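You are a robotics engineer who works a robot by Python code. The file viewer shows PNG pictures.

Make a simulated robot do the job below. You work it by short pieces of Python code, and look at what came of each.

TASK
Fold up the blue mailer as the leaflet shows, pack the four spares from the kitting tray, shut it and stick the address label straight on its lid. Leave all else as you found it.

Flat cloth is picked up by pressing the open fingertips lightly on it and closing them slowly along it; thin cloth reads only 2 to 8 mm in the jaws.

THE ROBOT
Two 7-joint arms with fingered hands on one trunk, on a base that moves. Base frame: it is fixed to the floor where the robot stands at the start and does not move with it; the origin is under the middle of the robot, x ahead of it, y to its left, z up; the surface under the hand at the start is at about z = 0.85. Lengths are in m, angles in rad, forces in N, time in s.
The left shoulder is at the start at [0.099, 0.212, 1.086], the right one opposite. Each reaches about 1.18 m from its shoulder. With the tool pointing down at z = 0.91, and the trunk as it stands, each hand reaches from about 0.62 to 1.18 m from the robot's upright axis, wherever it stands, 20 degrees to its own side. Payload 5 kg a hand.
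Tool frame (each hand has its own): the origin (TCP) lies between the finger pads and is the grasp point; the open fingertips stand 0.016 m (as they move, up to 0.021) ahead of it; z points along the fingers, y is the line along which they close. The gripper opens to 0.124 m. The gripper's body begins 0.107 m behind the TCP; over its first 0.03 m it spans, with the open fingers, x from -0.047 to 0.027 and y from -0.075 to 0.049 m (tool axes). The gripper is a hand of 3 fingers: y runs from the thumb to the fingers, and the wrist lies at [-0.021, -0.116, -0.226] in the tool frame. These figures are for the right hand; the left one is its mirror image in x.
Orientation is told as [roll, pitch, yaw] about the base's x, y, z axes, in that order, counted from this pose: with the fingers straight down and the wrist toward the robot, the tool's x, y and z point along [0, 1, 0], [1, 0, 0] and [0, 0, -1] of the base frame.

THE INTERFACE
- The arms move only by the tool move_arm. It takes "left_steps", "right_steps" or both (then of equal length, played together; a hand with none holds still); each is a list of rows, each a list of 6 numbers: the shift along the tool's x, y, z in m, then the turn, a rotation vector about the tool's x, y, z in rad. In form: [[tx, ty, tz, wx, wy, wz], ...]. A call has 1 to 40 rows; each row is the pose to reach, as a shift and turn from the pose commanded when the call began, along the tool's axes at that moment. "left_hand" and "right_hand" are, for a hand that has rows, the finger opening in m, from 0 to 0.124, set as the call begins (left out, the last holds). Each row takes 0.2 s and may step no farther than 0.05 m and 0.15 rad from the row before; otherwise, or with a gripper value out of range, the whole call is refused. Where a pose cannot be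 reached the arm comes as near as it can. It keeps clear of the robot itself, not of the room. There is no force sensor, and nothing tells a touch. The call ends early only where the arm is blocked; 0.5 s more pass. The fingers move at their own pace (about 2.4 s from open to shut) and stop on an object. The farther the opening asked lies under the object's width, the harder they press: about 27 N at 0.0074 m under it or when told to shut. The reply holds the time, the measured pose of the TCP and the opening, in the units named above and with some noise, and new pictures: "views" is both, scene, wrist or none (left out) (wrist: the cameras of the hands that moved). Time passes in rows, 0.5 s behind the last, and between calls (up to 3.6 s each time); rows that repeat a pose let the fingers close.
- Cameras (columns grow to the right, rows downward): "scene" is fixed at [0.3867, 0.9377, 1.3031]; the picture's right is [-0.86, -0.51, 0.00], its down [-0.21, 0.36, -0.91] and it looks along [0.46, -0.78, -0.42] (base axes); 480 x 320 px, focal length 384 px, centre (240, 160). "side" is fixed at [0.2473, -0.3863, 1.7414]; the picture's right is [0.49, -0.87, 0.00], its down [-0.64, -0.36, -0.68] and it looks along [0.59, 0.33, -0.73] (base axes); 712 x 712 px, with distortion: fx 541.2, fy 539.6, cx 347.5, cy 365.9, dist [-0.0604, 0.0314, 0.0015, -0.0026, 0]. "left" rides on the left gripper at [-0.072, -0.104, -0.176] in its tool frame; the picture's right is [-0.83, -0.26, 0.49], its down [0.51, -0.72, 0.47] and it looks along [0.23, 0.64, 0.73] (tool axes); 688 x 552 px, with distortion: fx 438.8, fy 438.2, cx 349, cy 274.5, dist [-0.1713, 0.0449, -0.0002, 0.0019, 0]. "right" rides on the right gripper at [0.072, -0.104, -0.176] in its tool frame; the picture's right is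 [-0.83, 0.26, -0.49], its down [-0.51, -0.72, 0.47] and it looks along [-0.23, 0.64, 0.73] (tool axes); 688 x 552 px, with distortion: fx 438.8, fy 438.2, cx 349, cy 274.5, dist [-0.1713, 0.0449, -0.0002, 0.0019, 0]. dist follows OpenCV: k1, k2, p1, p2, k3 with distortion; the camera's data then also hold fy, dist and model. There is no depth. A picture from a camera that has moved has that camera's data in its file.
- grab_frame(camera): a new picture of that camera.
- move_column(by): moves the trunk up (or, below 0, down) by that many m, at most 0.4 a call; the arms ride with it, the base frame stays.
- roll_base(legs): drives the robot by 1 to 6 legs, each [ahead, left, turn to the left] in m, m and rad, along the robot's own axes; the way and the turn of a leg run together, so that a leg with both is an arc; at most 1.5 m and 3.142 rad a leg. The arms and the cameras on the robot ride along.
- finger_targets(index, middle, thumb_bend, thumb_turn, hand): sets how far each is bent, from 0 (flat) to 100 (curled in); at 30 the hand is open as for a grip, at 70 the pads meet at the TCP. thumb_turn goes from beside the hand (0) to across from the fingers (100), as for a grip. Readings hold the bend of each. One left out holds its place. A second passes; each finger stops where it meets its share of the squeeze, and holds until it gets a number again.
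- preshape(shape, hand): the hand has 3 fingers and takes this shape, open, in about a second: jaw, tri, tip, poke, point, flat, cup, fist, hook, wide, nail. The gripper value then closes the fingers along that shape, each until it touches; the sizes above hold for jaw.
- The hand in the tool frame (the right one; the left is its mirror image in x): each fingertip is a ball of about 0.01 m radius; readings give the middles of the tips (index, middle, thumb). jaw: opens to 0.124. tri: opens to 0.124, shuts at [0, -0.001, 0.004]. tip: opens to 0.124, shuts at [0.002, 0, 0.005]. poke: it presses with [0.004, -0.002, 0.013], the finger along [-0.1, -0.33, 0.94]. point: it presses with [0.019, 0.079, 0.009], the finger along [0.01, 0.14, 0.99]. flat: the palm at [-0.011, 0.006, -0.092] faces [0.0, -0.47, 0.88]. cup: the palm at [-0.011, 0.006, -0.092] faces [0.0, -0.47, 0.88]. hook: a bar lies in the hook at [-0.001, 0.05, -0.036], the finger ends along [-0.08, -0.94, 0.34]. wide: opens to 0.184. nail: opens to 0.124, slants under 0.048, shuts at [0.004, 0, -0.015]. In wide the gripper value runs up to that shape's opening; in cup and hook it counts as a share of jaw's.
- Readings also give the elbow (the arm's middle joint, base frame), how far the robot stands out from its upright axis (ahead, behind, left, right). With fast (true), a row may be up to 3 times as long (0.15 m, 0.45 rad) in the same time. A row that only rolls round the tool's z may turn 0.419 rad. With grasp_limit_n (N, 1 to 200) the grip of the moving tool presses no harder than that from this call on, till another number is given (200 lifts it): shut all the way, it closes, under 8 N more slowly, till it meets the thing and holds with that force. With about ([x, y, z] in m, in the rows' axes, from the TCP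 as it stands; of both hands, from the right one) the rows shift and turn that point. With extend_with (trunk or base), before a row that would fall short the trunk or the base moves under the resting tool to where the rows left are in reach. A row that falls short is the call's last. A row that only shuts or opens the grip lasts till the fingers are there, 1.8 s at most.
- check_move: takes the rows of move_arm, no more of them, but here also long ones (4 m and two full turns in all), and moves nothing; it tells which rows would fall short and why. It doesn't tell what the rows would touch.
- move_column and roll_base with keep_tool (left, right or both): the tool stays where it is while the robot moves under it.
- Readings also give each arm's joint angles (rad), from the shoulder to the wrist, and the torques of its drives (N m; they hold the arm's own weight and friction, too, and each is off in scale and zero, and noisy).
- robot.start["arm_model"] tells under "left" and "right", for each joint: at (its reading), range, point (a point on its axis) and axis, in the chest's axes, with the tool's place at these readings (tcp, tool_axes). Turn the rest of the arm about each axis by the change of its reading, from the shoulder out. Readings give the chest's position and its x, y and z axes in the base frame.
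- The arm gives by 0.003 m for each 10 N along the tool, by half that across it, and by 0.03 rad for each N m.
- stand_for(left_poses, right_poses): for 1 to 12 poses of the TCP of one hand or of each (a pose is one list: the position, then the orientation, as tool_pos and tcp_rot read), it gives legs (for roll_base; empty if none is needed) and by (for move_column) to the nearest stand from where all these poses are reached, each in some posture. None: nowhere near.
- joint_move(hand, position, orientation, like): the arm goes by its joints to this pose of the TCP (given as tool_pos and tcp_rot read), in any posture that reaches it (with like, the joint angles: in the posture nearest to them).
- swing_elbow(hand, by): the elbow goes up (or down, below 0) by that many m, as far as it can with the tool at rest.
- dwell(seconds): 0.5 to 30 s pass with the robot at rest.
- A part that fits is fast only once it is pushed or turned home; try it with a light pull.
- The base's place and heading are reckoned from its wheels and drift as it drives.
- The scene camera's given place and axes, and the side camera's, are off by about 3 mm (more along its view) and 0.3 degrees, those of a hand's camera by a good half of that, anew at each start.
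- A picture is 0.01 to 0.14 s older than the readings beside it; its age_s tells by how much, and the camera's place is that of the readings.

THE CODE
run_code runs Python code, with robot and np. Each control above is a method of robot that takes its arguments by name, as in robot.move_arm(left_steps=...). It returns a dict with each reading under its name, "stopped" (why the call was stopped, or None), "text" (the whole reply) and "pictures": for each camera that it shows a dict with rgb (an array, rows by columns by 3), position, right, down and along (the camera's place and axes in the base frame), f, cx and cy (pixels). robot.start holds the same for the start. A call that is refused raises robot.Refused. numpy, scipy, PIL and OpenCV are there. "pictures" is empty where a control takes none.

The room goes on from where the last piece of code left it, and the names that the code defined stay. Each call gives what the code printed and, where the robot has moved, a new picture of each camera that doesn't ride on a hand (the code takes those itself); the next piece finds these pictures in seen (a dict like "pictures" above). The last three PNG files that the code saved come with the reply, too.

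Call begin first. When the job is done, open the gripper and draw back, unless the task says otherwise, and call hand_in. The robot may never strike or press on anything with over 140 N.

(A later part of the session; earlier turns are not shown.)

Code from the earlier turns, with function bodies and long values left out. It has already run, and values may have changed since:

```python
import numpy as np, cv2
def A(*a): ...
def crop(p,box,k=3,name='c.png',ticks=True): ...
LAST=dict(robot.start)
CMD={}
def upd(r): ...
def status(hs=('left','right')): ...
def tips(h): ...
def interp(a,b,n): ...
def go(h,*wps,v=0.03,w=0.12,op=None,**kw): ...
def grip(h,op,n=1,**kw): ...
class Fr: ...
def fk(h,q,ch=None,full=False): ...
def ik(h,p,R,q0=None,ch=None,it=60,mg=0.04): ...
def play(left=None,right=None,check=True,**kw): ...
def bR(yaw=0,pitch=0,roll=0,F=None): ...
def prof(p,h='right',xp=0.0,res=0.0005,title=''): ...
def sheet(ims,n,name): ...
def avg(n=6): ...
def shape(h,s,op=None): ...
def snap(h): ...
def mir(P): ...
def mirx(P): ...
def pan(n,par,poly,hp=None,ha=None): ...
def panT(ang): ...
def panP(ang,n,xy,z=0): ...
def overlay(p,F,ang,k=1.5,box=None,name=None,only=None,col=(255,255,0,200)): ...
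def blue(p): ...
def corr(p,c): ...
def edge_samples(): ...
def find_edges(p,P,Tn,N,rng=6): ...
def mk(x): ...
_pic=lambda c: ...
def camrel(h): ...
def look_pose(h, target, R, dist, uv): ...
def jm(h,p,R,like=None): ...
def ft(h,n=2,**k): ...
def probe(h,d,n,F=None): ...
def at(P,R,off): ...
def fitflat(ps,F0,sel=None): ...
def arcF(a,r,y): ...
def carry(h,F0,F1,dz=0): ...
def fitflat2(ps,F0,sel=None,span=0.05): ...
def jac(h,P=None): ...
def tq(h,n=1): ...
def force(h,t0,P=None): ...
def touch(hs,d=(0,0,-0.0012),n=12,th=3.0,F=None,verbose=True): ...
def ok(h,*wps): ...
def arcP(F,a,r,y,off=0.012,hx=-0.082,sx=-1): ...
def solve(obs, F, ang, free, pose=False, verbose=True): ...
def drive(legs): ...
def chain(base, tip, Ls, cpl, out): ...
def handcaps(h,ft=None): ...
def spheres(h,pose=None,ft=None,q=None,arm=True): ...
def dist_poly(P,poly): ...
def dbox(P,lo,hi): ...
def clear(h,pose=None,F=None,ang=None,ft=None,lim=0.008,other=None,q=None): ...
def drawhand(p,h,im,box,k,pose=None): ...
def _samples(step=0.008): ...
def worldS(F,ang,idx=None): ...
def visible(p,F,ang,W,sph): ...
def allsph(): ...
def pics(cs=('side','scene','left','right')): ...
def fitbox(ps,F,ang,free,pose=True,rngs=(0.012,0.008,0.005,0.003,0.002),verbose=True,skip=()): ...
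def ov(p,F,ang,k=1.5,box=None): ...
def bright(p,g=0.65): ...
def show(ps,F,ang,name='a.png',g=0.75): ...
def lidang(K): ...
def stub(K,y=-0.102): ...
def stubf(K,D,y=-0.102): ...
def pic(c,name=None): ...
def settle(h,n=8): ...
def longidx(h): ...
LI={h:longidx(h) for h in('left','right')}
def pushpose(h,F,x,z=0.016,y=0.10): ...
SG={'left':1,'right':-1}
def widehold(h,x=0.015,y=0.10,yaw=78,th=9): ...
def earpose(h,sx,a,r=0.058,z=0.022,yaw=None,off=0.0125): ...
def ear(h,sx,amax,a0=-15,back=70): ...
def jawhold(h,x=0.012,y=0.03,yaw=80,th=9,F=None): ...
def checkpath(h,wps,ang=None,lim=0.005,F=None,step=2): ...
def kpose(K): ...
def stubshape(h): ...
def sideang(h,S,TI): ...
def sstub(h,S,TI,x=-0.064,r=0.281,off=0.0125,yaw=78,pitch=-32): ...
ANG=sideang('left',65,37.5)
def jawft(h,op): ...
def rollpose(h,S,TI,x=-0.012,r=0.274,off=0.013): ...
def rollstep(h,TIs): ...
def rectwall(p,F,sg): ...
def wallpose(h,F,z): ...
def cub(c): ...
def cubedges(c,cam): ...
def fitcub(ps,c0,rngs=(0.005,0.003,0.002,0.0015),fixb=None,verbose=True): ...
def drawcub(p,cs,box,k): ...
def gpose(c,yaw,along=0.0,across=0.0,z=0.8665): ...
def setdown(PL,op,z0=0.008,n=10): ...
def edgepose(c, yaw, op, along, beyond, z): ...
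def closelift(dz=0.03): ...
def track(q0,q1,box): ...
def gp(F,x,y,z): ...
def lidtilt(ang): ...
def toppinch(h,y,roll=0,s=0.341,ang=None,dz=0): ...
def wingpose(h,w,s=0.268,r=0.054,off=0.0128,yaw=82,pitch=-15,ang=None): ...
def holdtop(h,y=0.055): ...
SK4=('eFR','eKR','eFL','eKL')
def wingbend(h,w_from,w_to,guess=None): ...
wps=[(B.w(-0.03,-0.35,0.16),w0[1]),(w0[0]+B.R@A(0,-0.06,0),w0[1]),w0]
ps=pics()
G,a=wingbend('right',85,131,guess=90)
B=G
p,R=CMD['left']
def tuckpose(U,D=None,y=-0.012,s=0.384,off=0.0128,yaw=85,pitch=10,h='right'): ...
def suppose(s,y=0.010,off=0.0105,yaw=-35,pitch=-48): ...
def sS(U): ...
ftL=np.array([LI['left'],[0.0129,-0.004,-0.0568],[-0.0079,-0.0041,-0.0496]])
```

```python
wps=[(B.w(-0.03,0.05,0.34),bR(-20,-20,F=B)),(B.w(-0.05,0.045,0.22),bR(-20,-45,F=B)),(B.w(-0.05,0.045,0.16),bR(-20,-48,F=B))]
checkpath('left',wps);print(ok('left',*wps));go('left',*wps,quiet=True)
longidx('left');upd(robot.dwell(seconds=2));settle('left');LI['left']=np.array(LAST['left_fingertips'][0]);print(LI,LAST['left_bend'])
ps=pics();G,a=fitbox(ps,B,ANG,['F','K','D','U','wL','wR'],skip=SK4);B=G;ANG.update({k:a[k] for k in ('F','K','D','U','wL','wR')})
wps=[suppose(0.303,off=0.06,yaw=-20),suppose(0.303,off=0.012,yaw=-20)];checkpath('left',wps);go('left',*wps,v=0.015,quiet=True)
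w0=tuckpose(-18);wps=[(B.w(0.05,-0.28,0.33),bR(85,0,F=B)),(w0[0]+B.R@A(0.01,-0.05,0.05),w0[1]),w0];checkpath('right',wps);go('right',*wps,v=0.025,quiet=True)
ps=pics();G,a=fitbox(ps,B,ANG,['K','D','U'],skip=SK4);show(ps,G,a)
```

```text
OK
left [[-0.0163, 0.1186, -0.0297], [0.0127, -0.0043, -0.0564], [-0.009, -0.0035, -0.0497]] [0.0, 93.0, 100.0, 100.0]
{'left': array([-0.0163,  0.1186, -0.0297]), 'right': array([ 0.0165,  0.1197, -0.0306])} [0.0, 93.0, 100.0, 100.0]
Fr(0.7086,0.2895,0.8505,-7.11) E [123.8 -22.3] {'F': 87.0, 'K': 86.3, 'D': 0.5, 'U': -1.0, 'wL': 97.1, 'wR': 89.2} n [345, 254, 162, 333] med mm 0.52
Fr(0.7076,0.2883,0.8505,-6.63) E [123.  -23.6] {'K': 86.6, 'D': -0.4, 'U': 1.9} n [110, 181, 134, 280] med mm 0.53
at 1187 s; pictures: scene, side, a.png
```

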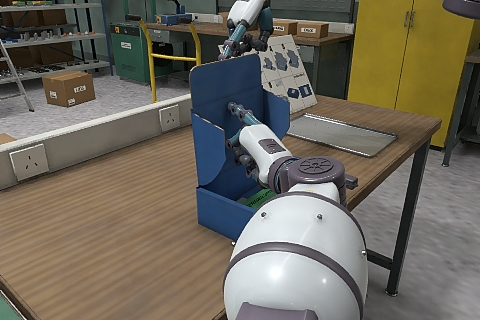

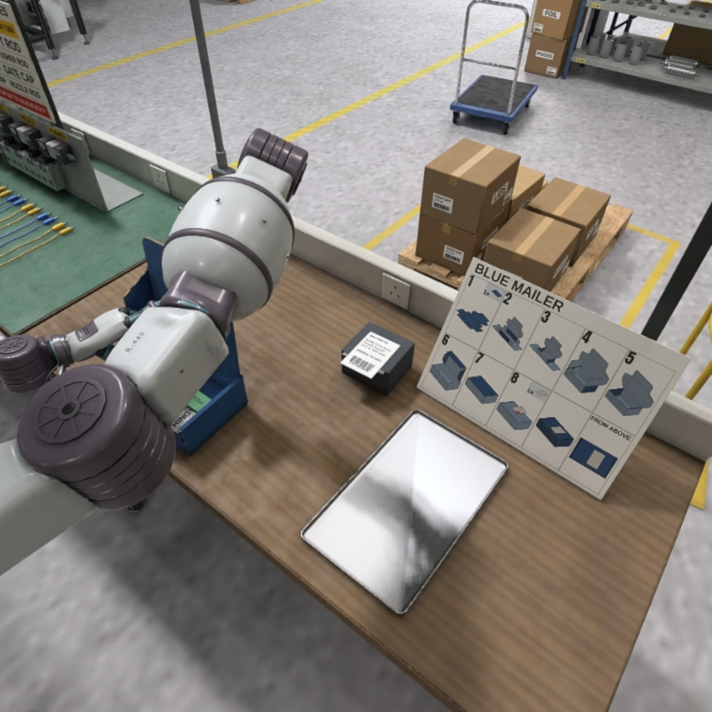

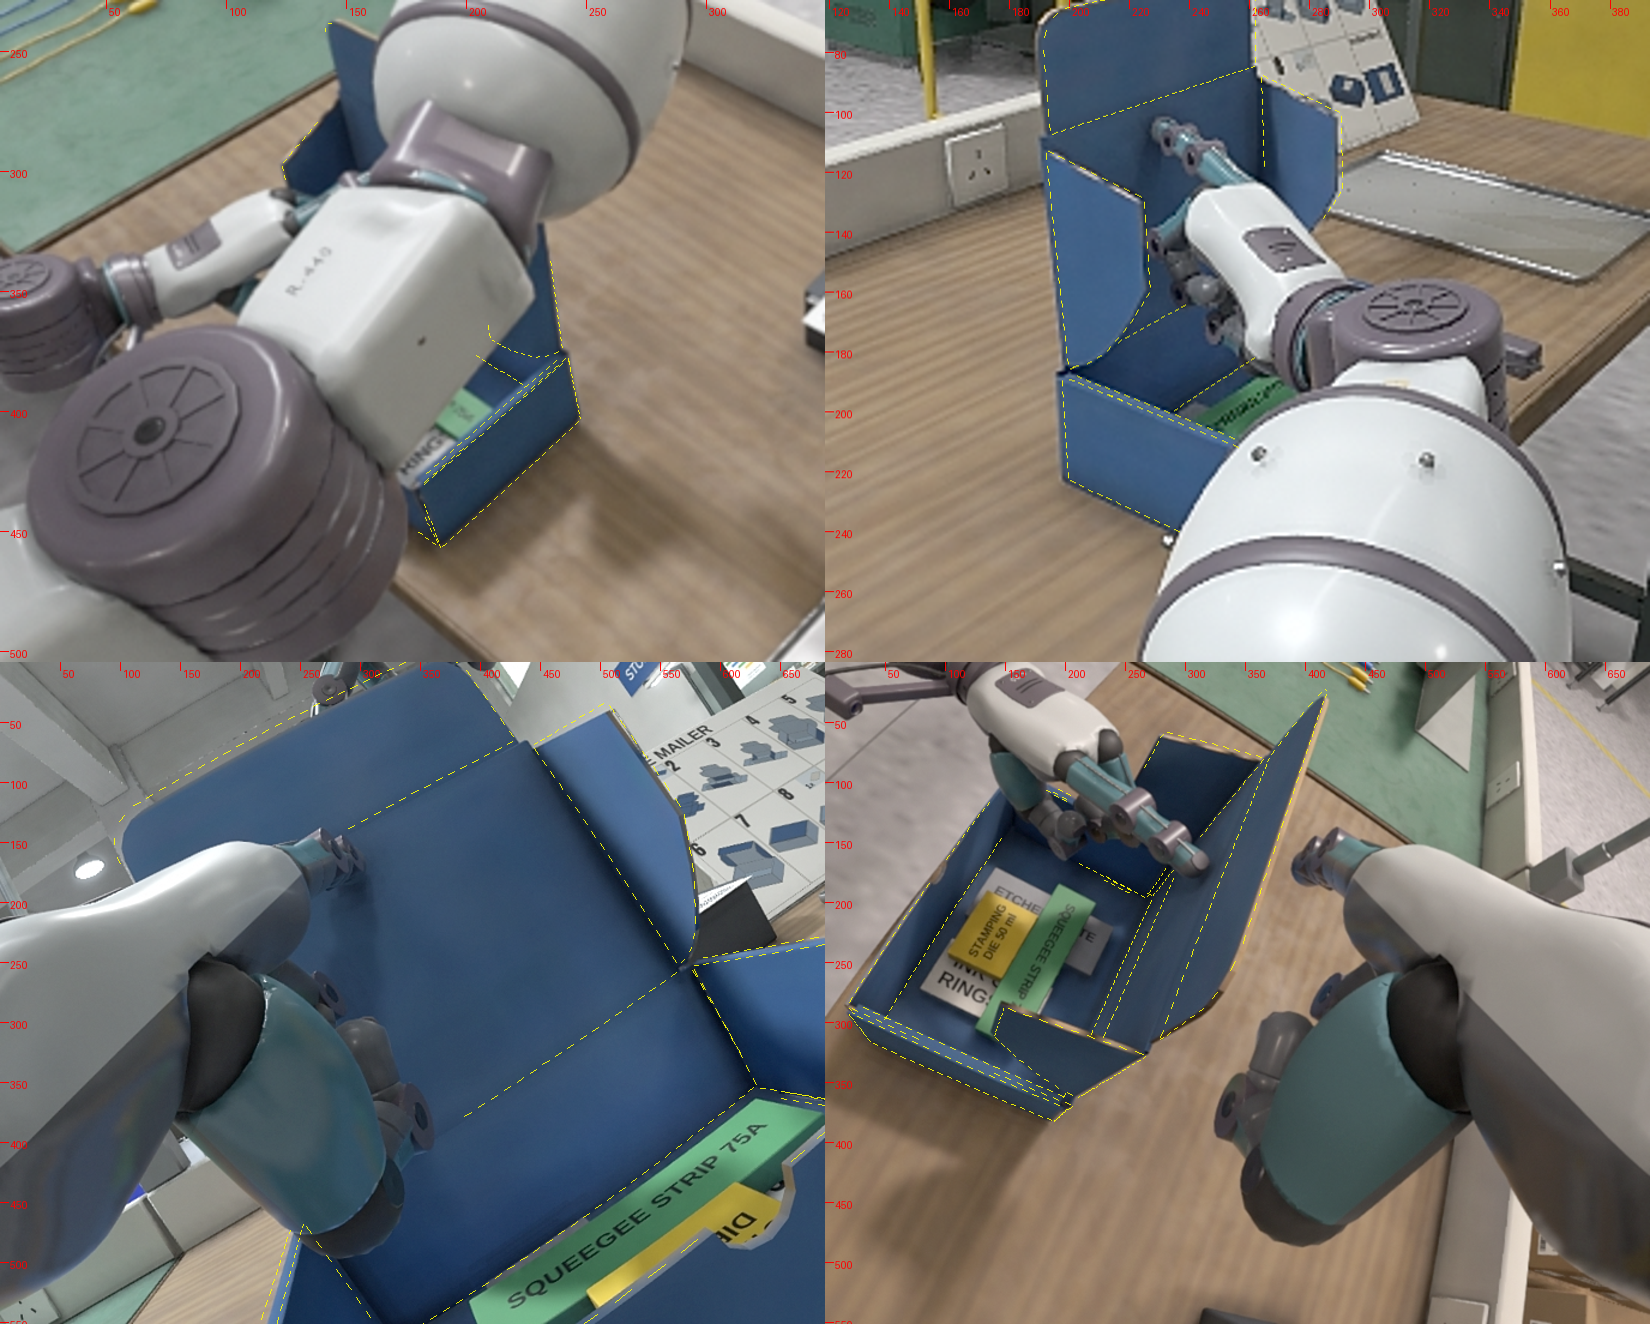

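```python
B=Fr(0.7082,0.2890,0.8505,-6.9);ANG.update(K=86.5,D=0.0,U=0.5)
Us=list(np.arange(-12,56,4.))
play(right=[tuckpose(U) for U in Us],left=[suppose(sS(U),yaw=-20) for U in Us],quiet=True)
ps=pics();G,a=fitbox(ps,B,dict(ANG,U=48),['K','D','U'],skip=SK4,rngs=(0.016,0.012,0.008,0.005,0.003,0.002));show(ps,G,a)
print((B.l(tips('right')[0])*1000).round(1),(B.l(tips('left')[0])*1000).round(1))
```

```text
Fr(0.7089,0.2886,0.8505,-5.93) E [124.2 -23.1] {'K': 79.0, 'D': 15.3, 'U': 25.2} n [62, 213, 127, 255] med mm 0.5
[ 65.8  -4.4 302. ] [ 76.7   9.9 224. ]
at 1191 s; pictures: scene, side, a.png
```

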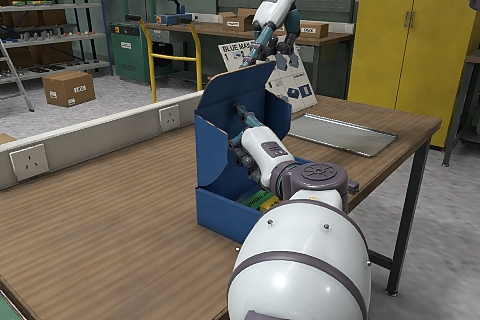

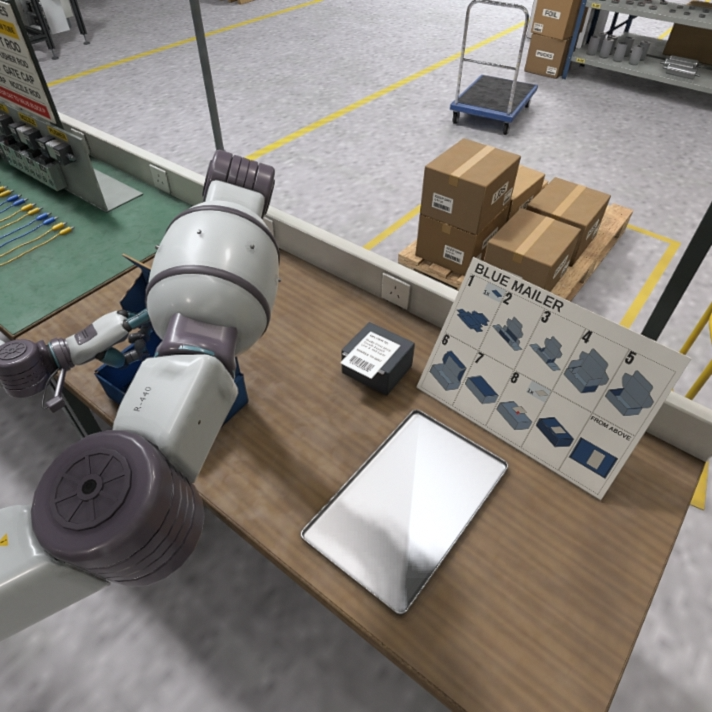

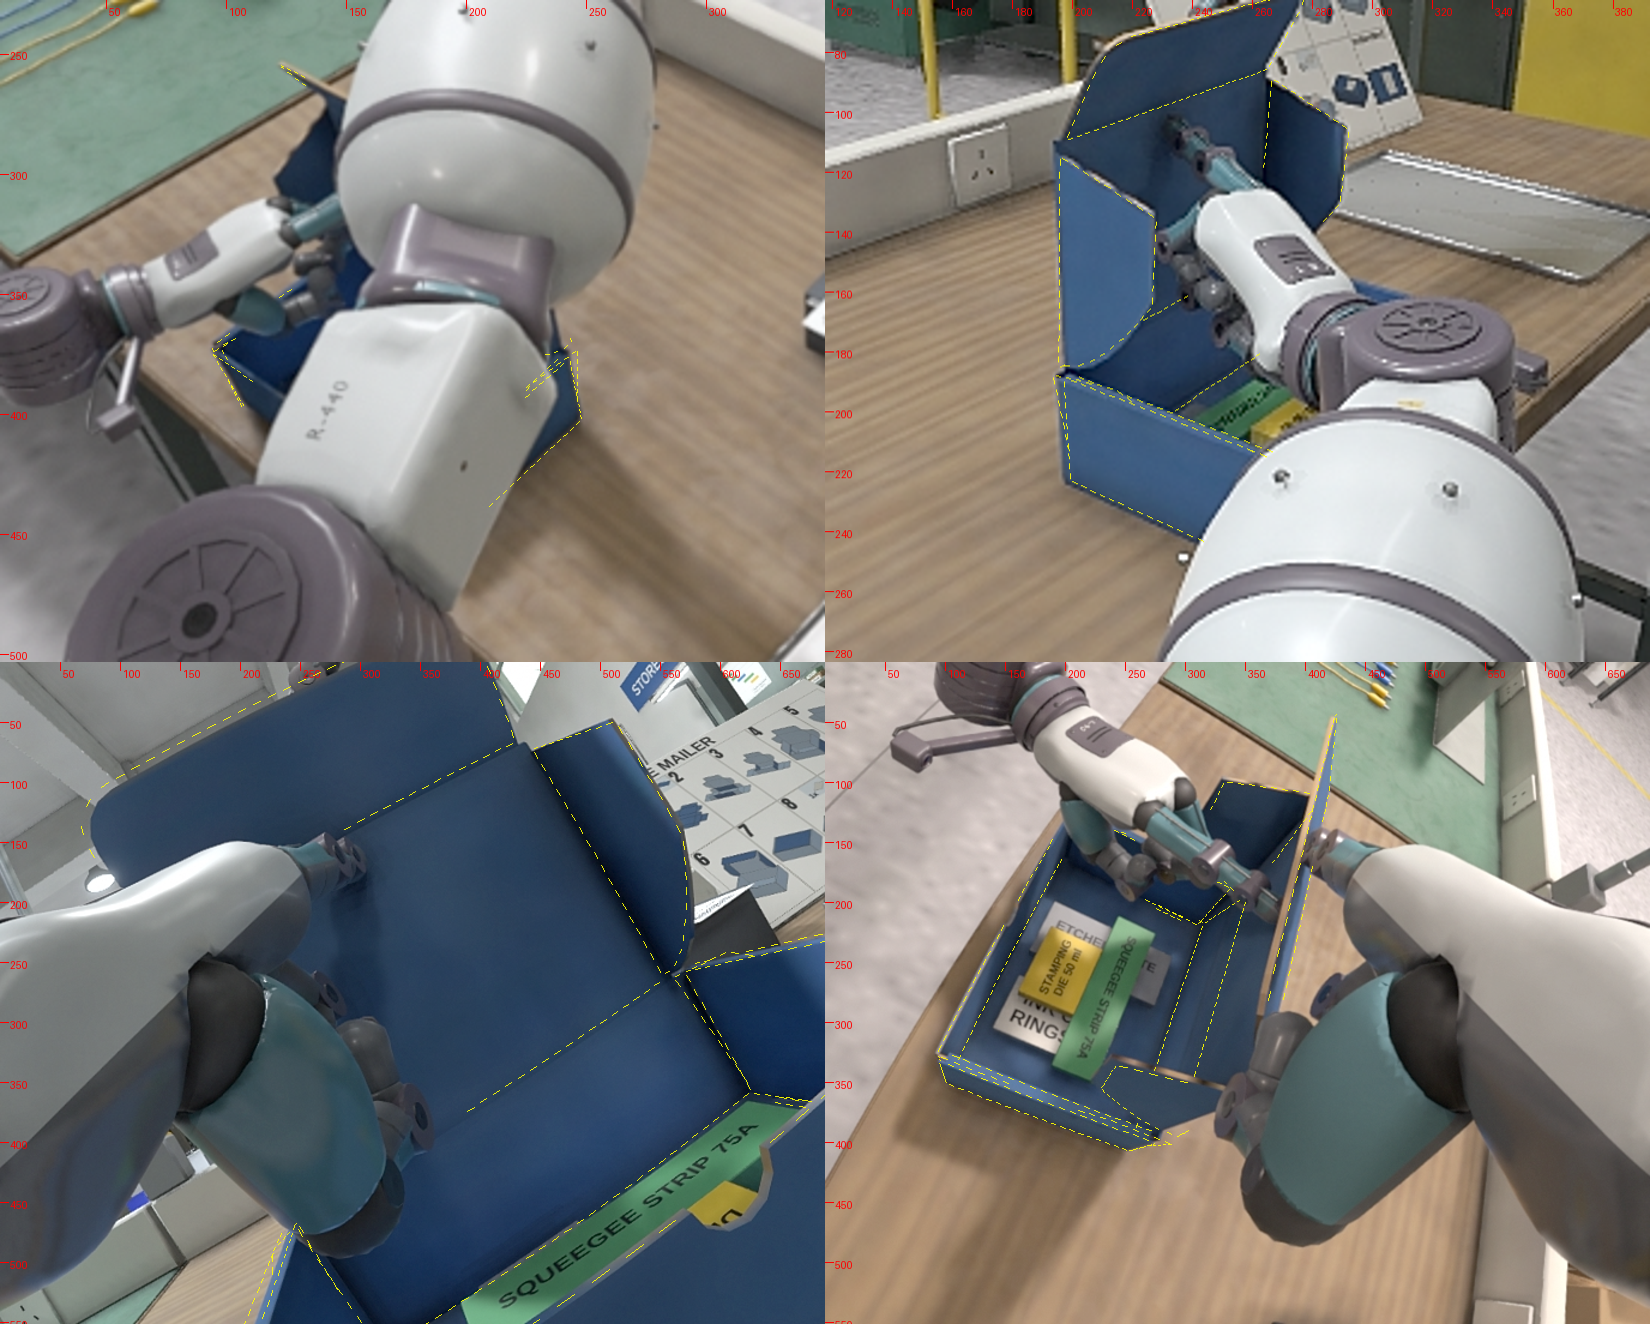

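```python
print(LAST['right_fingertips'][0],LI['right'],LAST['left_fingertips'][0],LI['left']);status()
B=Fr(0.7086,0.2888,0.8505,-6.5)
def cfg(D,U,K=85.0): return dict(ANG,K=K,D=D,U=U)
def tp(an,y=-0.010,s=0.383,off=0.0128,yaw=85,pitch=10,tip=None):
    return at(B.w(panP(an,'U',(s,y),-off)),bR(yaw,pitch,F=B),np.array(LAST['right_fingertips'][0]) if tip is None else tip)
def sp(an,s,y=0.006,off=0.0105,yaw=-20,pitch=-42,tip=None):
    return at(B.w(panP(an,'D',(s,y),off)),bR(yaw,pitch,F=B),np.array(LAST['left_fingertips'][0]) if tip is None else tip)
for D,U,s in [(15,25,0.303),(22,35,0.303),(22,55,0.300),(22,75,0.288),(22,95,0.277),(22,105,0.272)]:
    an=cfg(D,U);wr=tp(an,yaw=85-0.2*U);wl=sp(an,s)
    print(D,U,ok('right',wr)[:60],clear('right',wr,B,an,other=spheres('left',wl),lim=0.012),'||',ok('left',wl)[:60],(B.l(wl[0])*1000).round(0),clear('left',wl,B,an,lim=0.012))
```

```text
[0.0157, 0.1256, -0.0405] [ 0.0165  0.1197 -0.0306] [-0.0166, 0.1186, -0.0311] [-0.0163  0.1186 -0.0297]
left p [0.7464 0.3292 0.964 ] rpy [  0.5 -49.7 -27.7] err mm [-3.4 -0.   3.7] deg [-0.5 -1.7 -0.5] op 0.1094 bend [0.0, 93.0, 100.0, 100.0] q [ 1.51  0.85 -1.27  2.07 -0.3  -0.87  1.46]
right p [0.7579 0.1459 1.1345] rpy [-0.1 10.  76.5] err mm [0.1 0.1 0.3] deg [-0.  -0.  -1.5] op 0.1115 bend [0.0, 93.0, 100.0, 97.0] q [ 2.33  0.53 -1.6   1.16  2.08 -1.43 -0.87]
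15 25 OK U:i2 10,i3 1 || OK [ -3.  45. 116.] D:i3 1
22 35 OK U:i3 1 || OK [-20.  45. 111.] D:i3 1
22 55 OK U:i3 1 || OK [-19.  45. 108.] D:i3 1
22 75 OK U:i3 1 || OK [-15.  45.  97.] F:t1b 12 | D:i3 1
22 95 OK U:i3 1 || OK [-12.  45.  86.] F:t1b 1,t2 3 | D:i3 1 | U:i1 7,i2 10
22 105 OK U:i3 1 || OK [-10.  45.  81.] F:t1 10,t1b -4,t2 -2 | D:i3 1 | U:i1 -1,i2 5,m1 9
at 1191 s; pictures: scene, side
```

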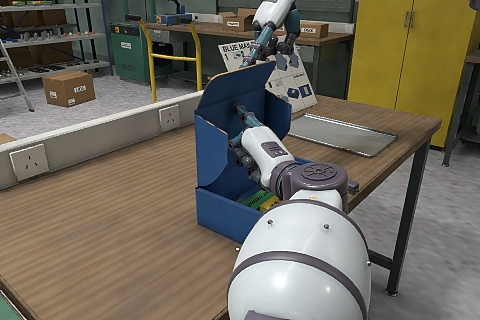

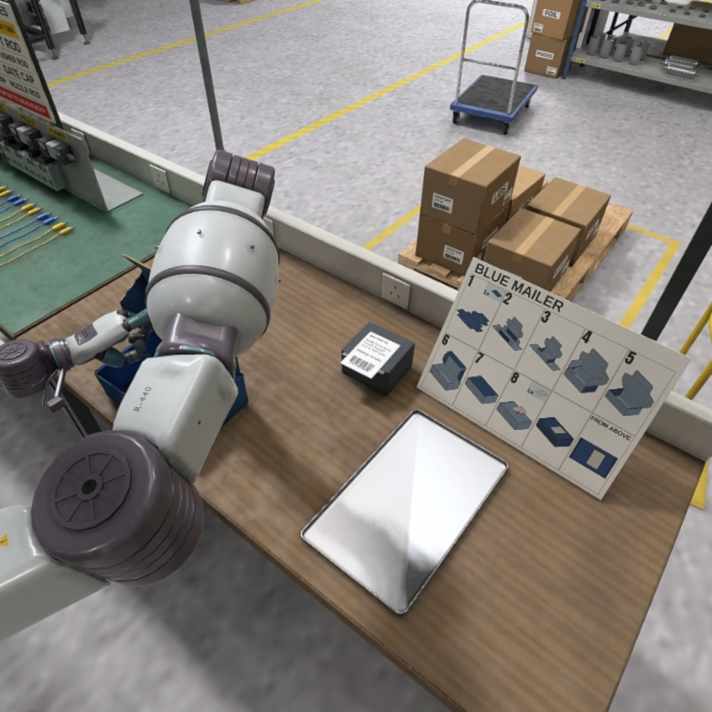

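```python
tR=np.array(LAST['right_fingertips'][0]);tL=np.array(LAST['left_fingertips'][0])
seq=[(np.interp(U,[25,45],[15,19]),U,np.interp(U,[50,85],[0.303,0.285]),np.interp(U,[25,45],[81,85])) for U in np.arange(29,66,4.)]
Rr=[tp(cfg(D,U,K),yaw=85-0.2*U,tip=tR) for D,U,s,K in seq];Ll=[sp(cfg(D,U,K),s,pitch=np.interp(U,[25,60],[-48,-42]),off=0.007,tip=tL) for D,U,s,K in seq]
print([(np.linalg.norm(Rr[0][0]-CMD['right'][0])).round(4),np.linalg.norm(Ll[0][0]-CMD['left'][0]).round(4)])
play(right=interp(CMD['right'],Rr[0],2)+Rr[1:],left=interp(CMD['left'],Ll[0],2)+Ll[1:])
print(LAST['right_fingertips'][0],LAST['left_fingertips'][0],(B.l(tips('right')[0])*1000).round(1),(B.l(tips('left')[0])*1000).round(1))
ps=pics();G,a=fitbox(ps,B,cfg(20,60,83),['K','D','U'],skip=SK4,rngs=(0.016,0.012,0.008,0.005,0.003,0.002));show(ps,G,a)
```

```text
[np.float64(0.0274), np.float64(0.0171)]
left p [0.7066 0.3335 0.957 ] rpy [  0.2 -42.2 -26.8] err mm [ 0.2 -0.5 -0.4] deg [ 0.  -0.3 -0.1] op 0.1056 bend [4.0, 93.0, 100.0, 100.0] q [ 1.54  0.87 -1.31  2.17 -0.12 -0.98  1.37]
right p [0.663  0.155  1.0945] rpy [ 0.1  9.6 65.6] err mm [ 0.4  1.  -1. ] deg [ 0.4 -0.1  0.1] op 0.1063 bend [0.0, 93.0, 100.0, 97.0] q [ 2.34  0.74 -1.66  1.6   1.98 -1.23 -0.5 ]
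[0.015, 0.1195, -0.0332] [-0.0155, 0.1135, -0.0249] [ -6.5 -16.1 256.8] [ 50.7   6.3 201.2]
Fr(0.7159,0.2857,0.8505,-7.86) E [131.5 -24.8] {'K': 84.9, 'D': 19.2, 'U': 69.7} n [13, 218, 197, 169] med mm 0.44
at 1194 s; pictures: scene, side, a.png
```

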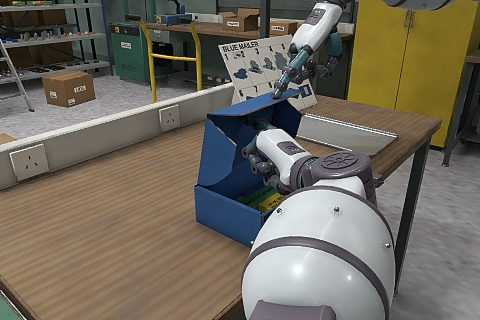

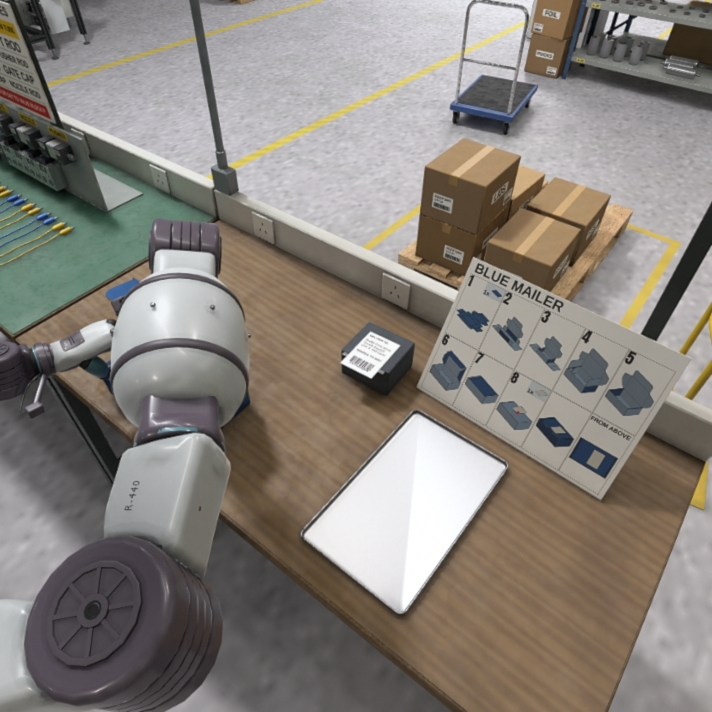

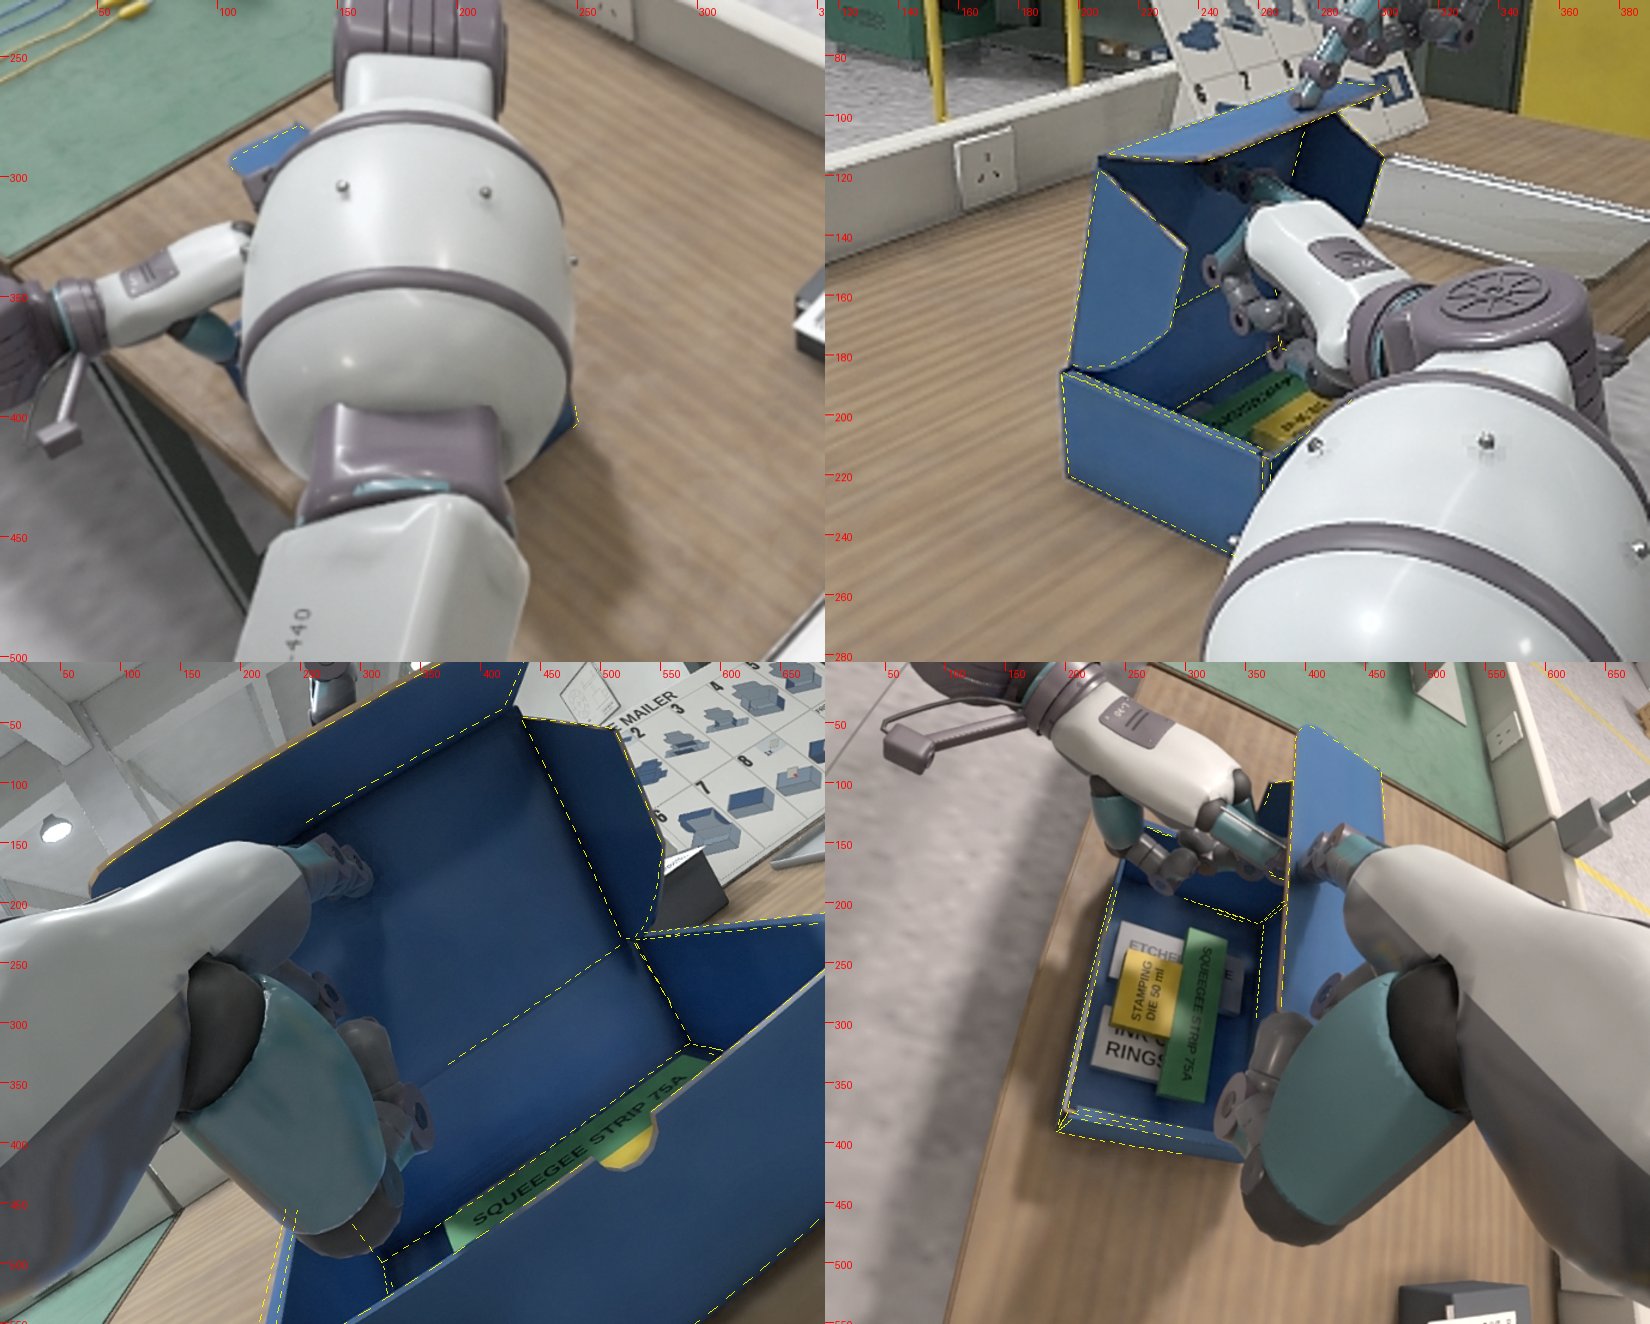

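```python
B=G;ANG.update({k:a[k] for k in ('K','D','U')})
G2,a2=fitbox(ps,B,ANG,['K','D','U','wL','wR','F'],skip=SK4)
sheet([crop(bright(ps[2],0.5),(480,130,680,300),4,None),ov(bright(ps[2],0.5),G2,a2,4,(480,130,680,300))],2,'a.png')
```

```text
Fr(0.7157,0.2859,0.8505,-7.71) E [131.3 -24.6] {'K': 84.3, 'D': 20.0, 'U': 69.3, 'wL': 98.1, 'wR': 86.8, 'F': 87.1} n [13, 218, 198, 169] med mm 0.42
at 1194 s; pictures: a.png
```

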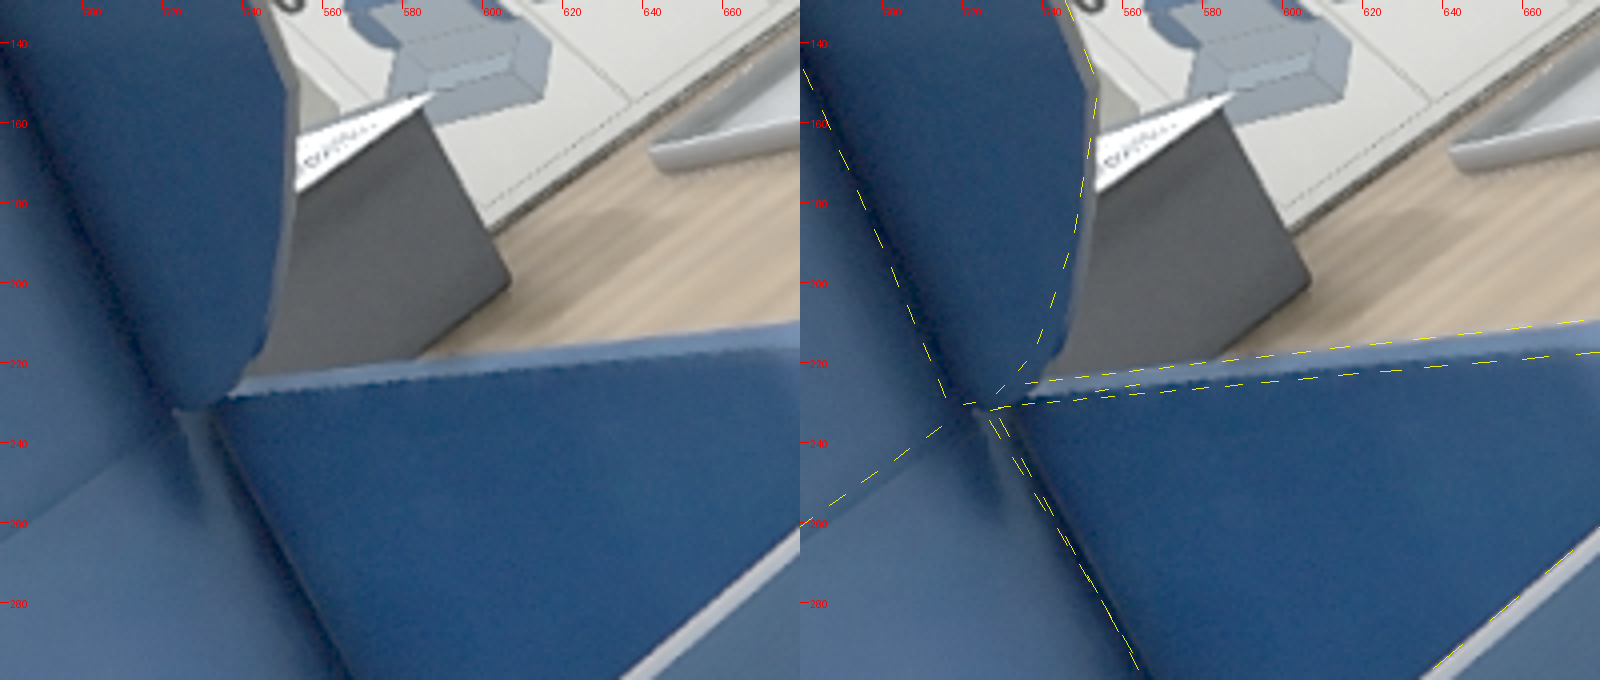

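```python
B=Fr(0.7158,0.2858,0.8505,-7.8)
tR=np.array(LAST['right_fingertips'][0]);tL=np.array(LAST['left_fingertips'][0])
# where is the ball on the flap now?
Rm,t=panT(ANG)['U'];print('ball in flap frame',((B.l(tips('right')[0])-t)@Rm*1000).round(1))
Rm,t=panT(ANG)['D'];print('support in lid frame',((B.l(tips('left')[0])-t)@Rm*1000).round(1))
seq=[(np.interp(U,[70,90],[19,15]),U,np.interp(U,[70,108],[0.290,0.270])) for U in np.arange(72,109,4.)]
Rr=[tp(cfg(D,U),yaw=72-0.2*(U-70),y=-0.014,s=0.385,off=0.0115,tip=tR) for D,U,s in seq];Ll=[sp(cfg(D,U),s,off=0.015,y=0.008,tip=tL) for D,U,s in seq]
for (D,U,s),wr,wl in list(zip(seq,Rr,Ll))[::3]: print(D,U,clear('right',wr,B,cfg(D,U),other=spheres('left',wl),lim=0.01),'||',clear('left',wl,B,cfg(D,U),lim=0.01))
print(np.linalg.norm(Rr[0][0]-CMD['right'][0]).round(4),np.linalg.norm(Ll[0][0]-CMD['left'][0]).round(4))
play(right=interp(CMD['right'],Rr[0],2)+Rr[1:6],left=interp(CMD['left'],Ll[0],2)+Ll[1:6],quiet=True)
ps=pics();G,a=fitbox(ps,B,cfg(15,90),['K','D','U'],skip=SK4,rngs=(0.016,0.012,0.008,0.005,0.003,0.002));show(ps,G,a)
Rm,t=panT(a)['U'];print('ball in flap frame',((G.l(tips('right')[0])-t)@Rm*1000).round(1),LAST['right_fingertips'][0])
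```

```text
ball in flap frame [389.5 -14.2 -10.5]
support in lid frame [289.2   9.4  15.9]
18.6 72.0 U:i3 -0 || D:i3 5
16.2 84.0 U:i3 -1 || D:i3 5
15.0 96.0 U:i3 -1 || D:i3 5 | U:i1 9
15.0 108.0 U:i3 -0 || F:t1b 6,t2 9 | D:i3 5 | U:i1 -0,i2 3
0.0029 0.0026
Fr(0.7150,0.2856,0.8505,-7.64) E [130.7 -25.1] {'K': 84.3, 'D': 11.9, 'U': 93.4} n [15, 202, 172, 169] med mm 0.52
ball in flap frame [395.5 -12.5  -9.8] [0.0131, 0.12, -0.031]
at 1196 s; pictures: scene, side, a.png
```

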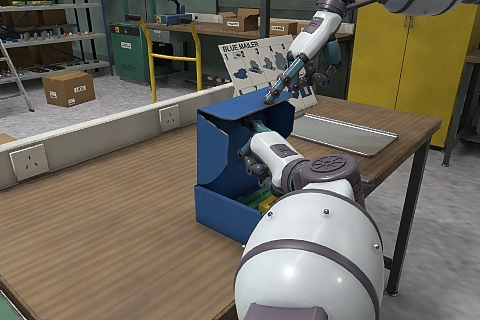

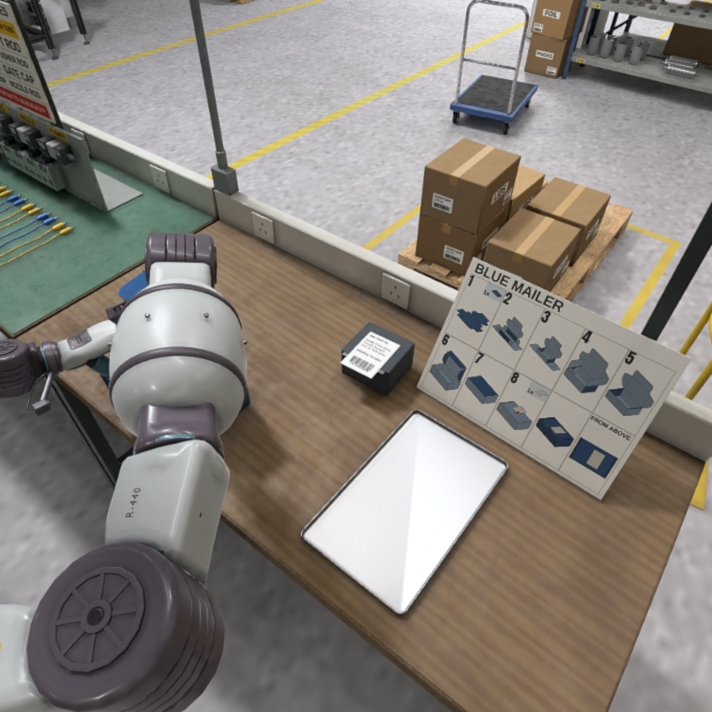

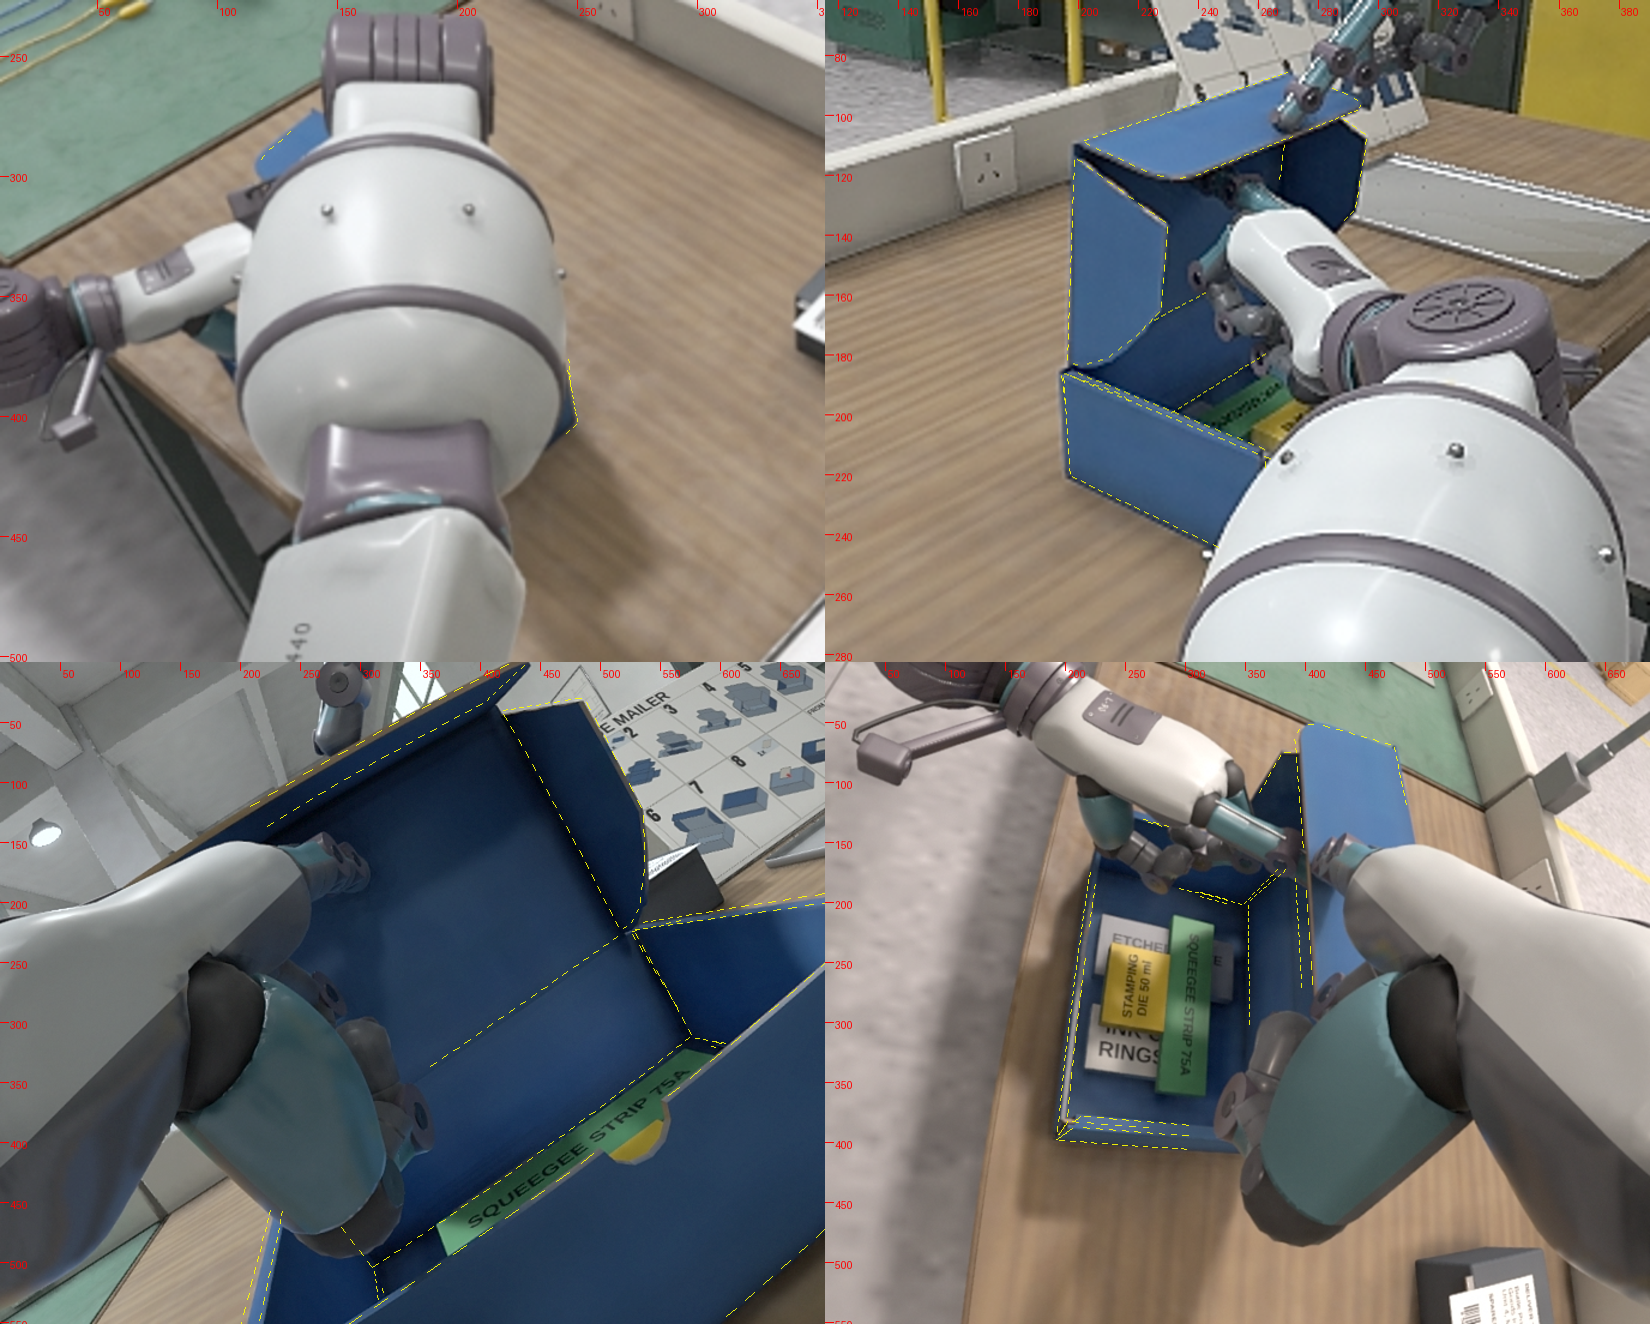

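```python
B=G;ANG.update({k:a[k] for k in ('K','D','U')})
K0=ANG['K'];D0=ANG['D']
play(right=[tp(cfg(D0,U,K0),yaw=68,y=-0.013,s=np.interp(U,[60,93],[0.388,0.394]),off=0.0115,tip=LI['right']) for U in np.arange(90,41,-4.)],quiet=True)
ps=pics();G,a=fitbox(ps,B,cfg(D0,57,K0),['K','D','U'],skip=SK4,rngs=(0.016,0.012,0.008,0.005,0.003,0.002));show(ps,G,a)
B=G;ANG.update({k:a[k] for k in ('K','D','U')})
for s,pt in ((0.268,-42),(0.268,-47),(0.262,-45)):
    an=cfg(ANG['D'],112,ANG['K']);wl=sp(an,s,off=0.018,y=0.008,pitch=pt,tip=tL);print(s,pt,ok('left',wl)[:50],clear('left',wl,B,an,lim=0.012))
```

```text
Fr(0.7132,0.2864,0.8505,-7.90) E [128.8 -24.6] {'K': 83.9, 'D': 8.7, 'U': 63.2} n [19, 220, 182, 221] med mm 0.5
0.268 -42 OK D:i3 9 | U:i1 -2,i2 -1
0.268 -47 OK F:t1 10,t1b 11 | D:i3 9 | U:i1 2,i2 3
0.262 -45 OK F:t1 9,t1b 8,t2 11 | D:i3 9 | U:i1 6,i2 7
at 1200 s; pictures: scene, side, a.png
```

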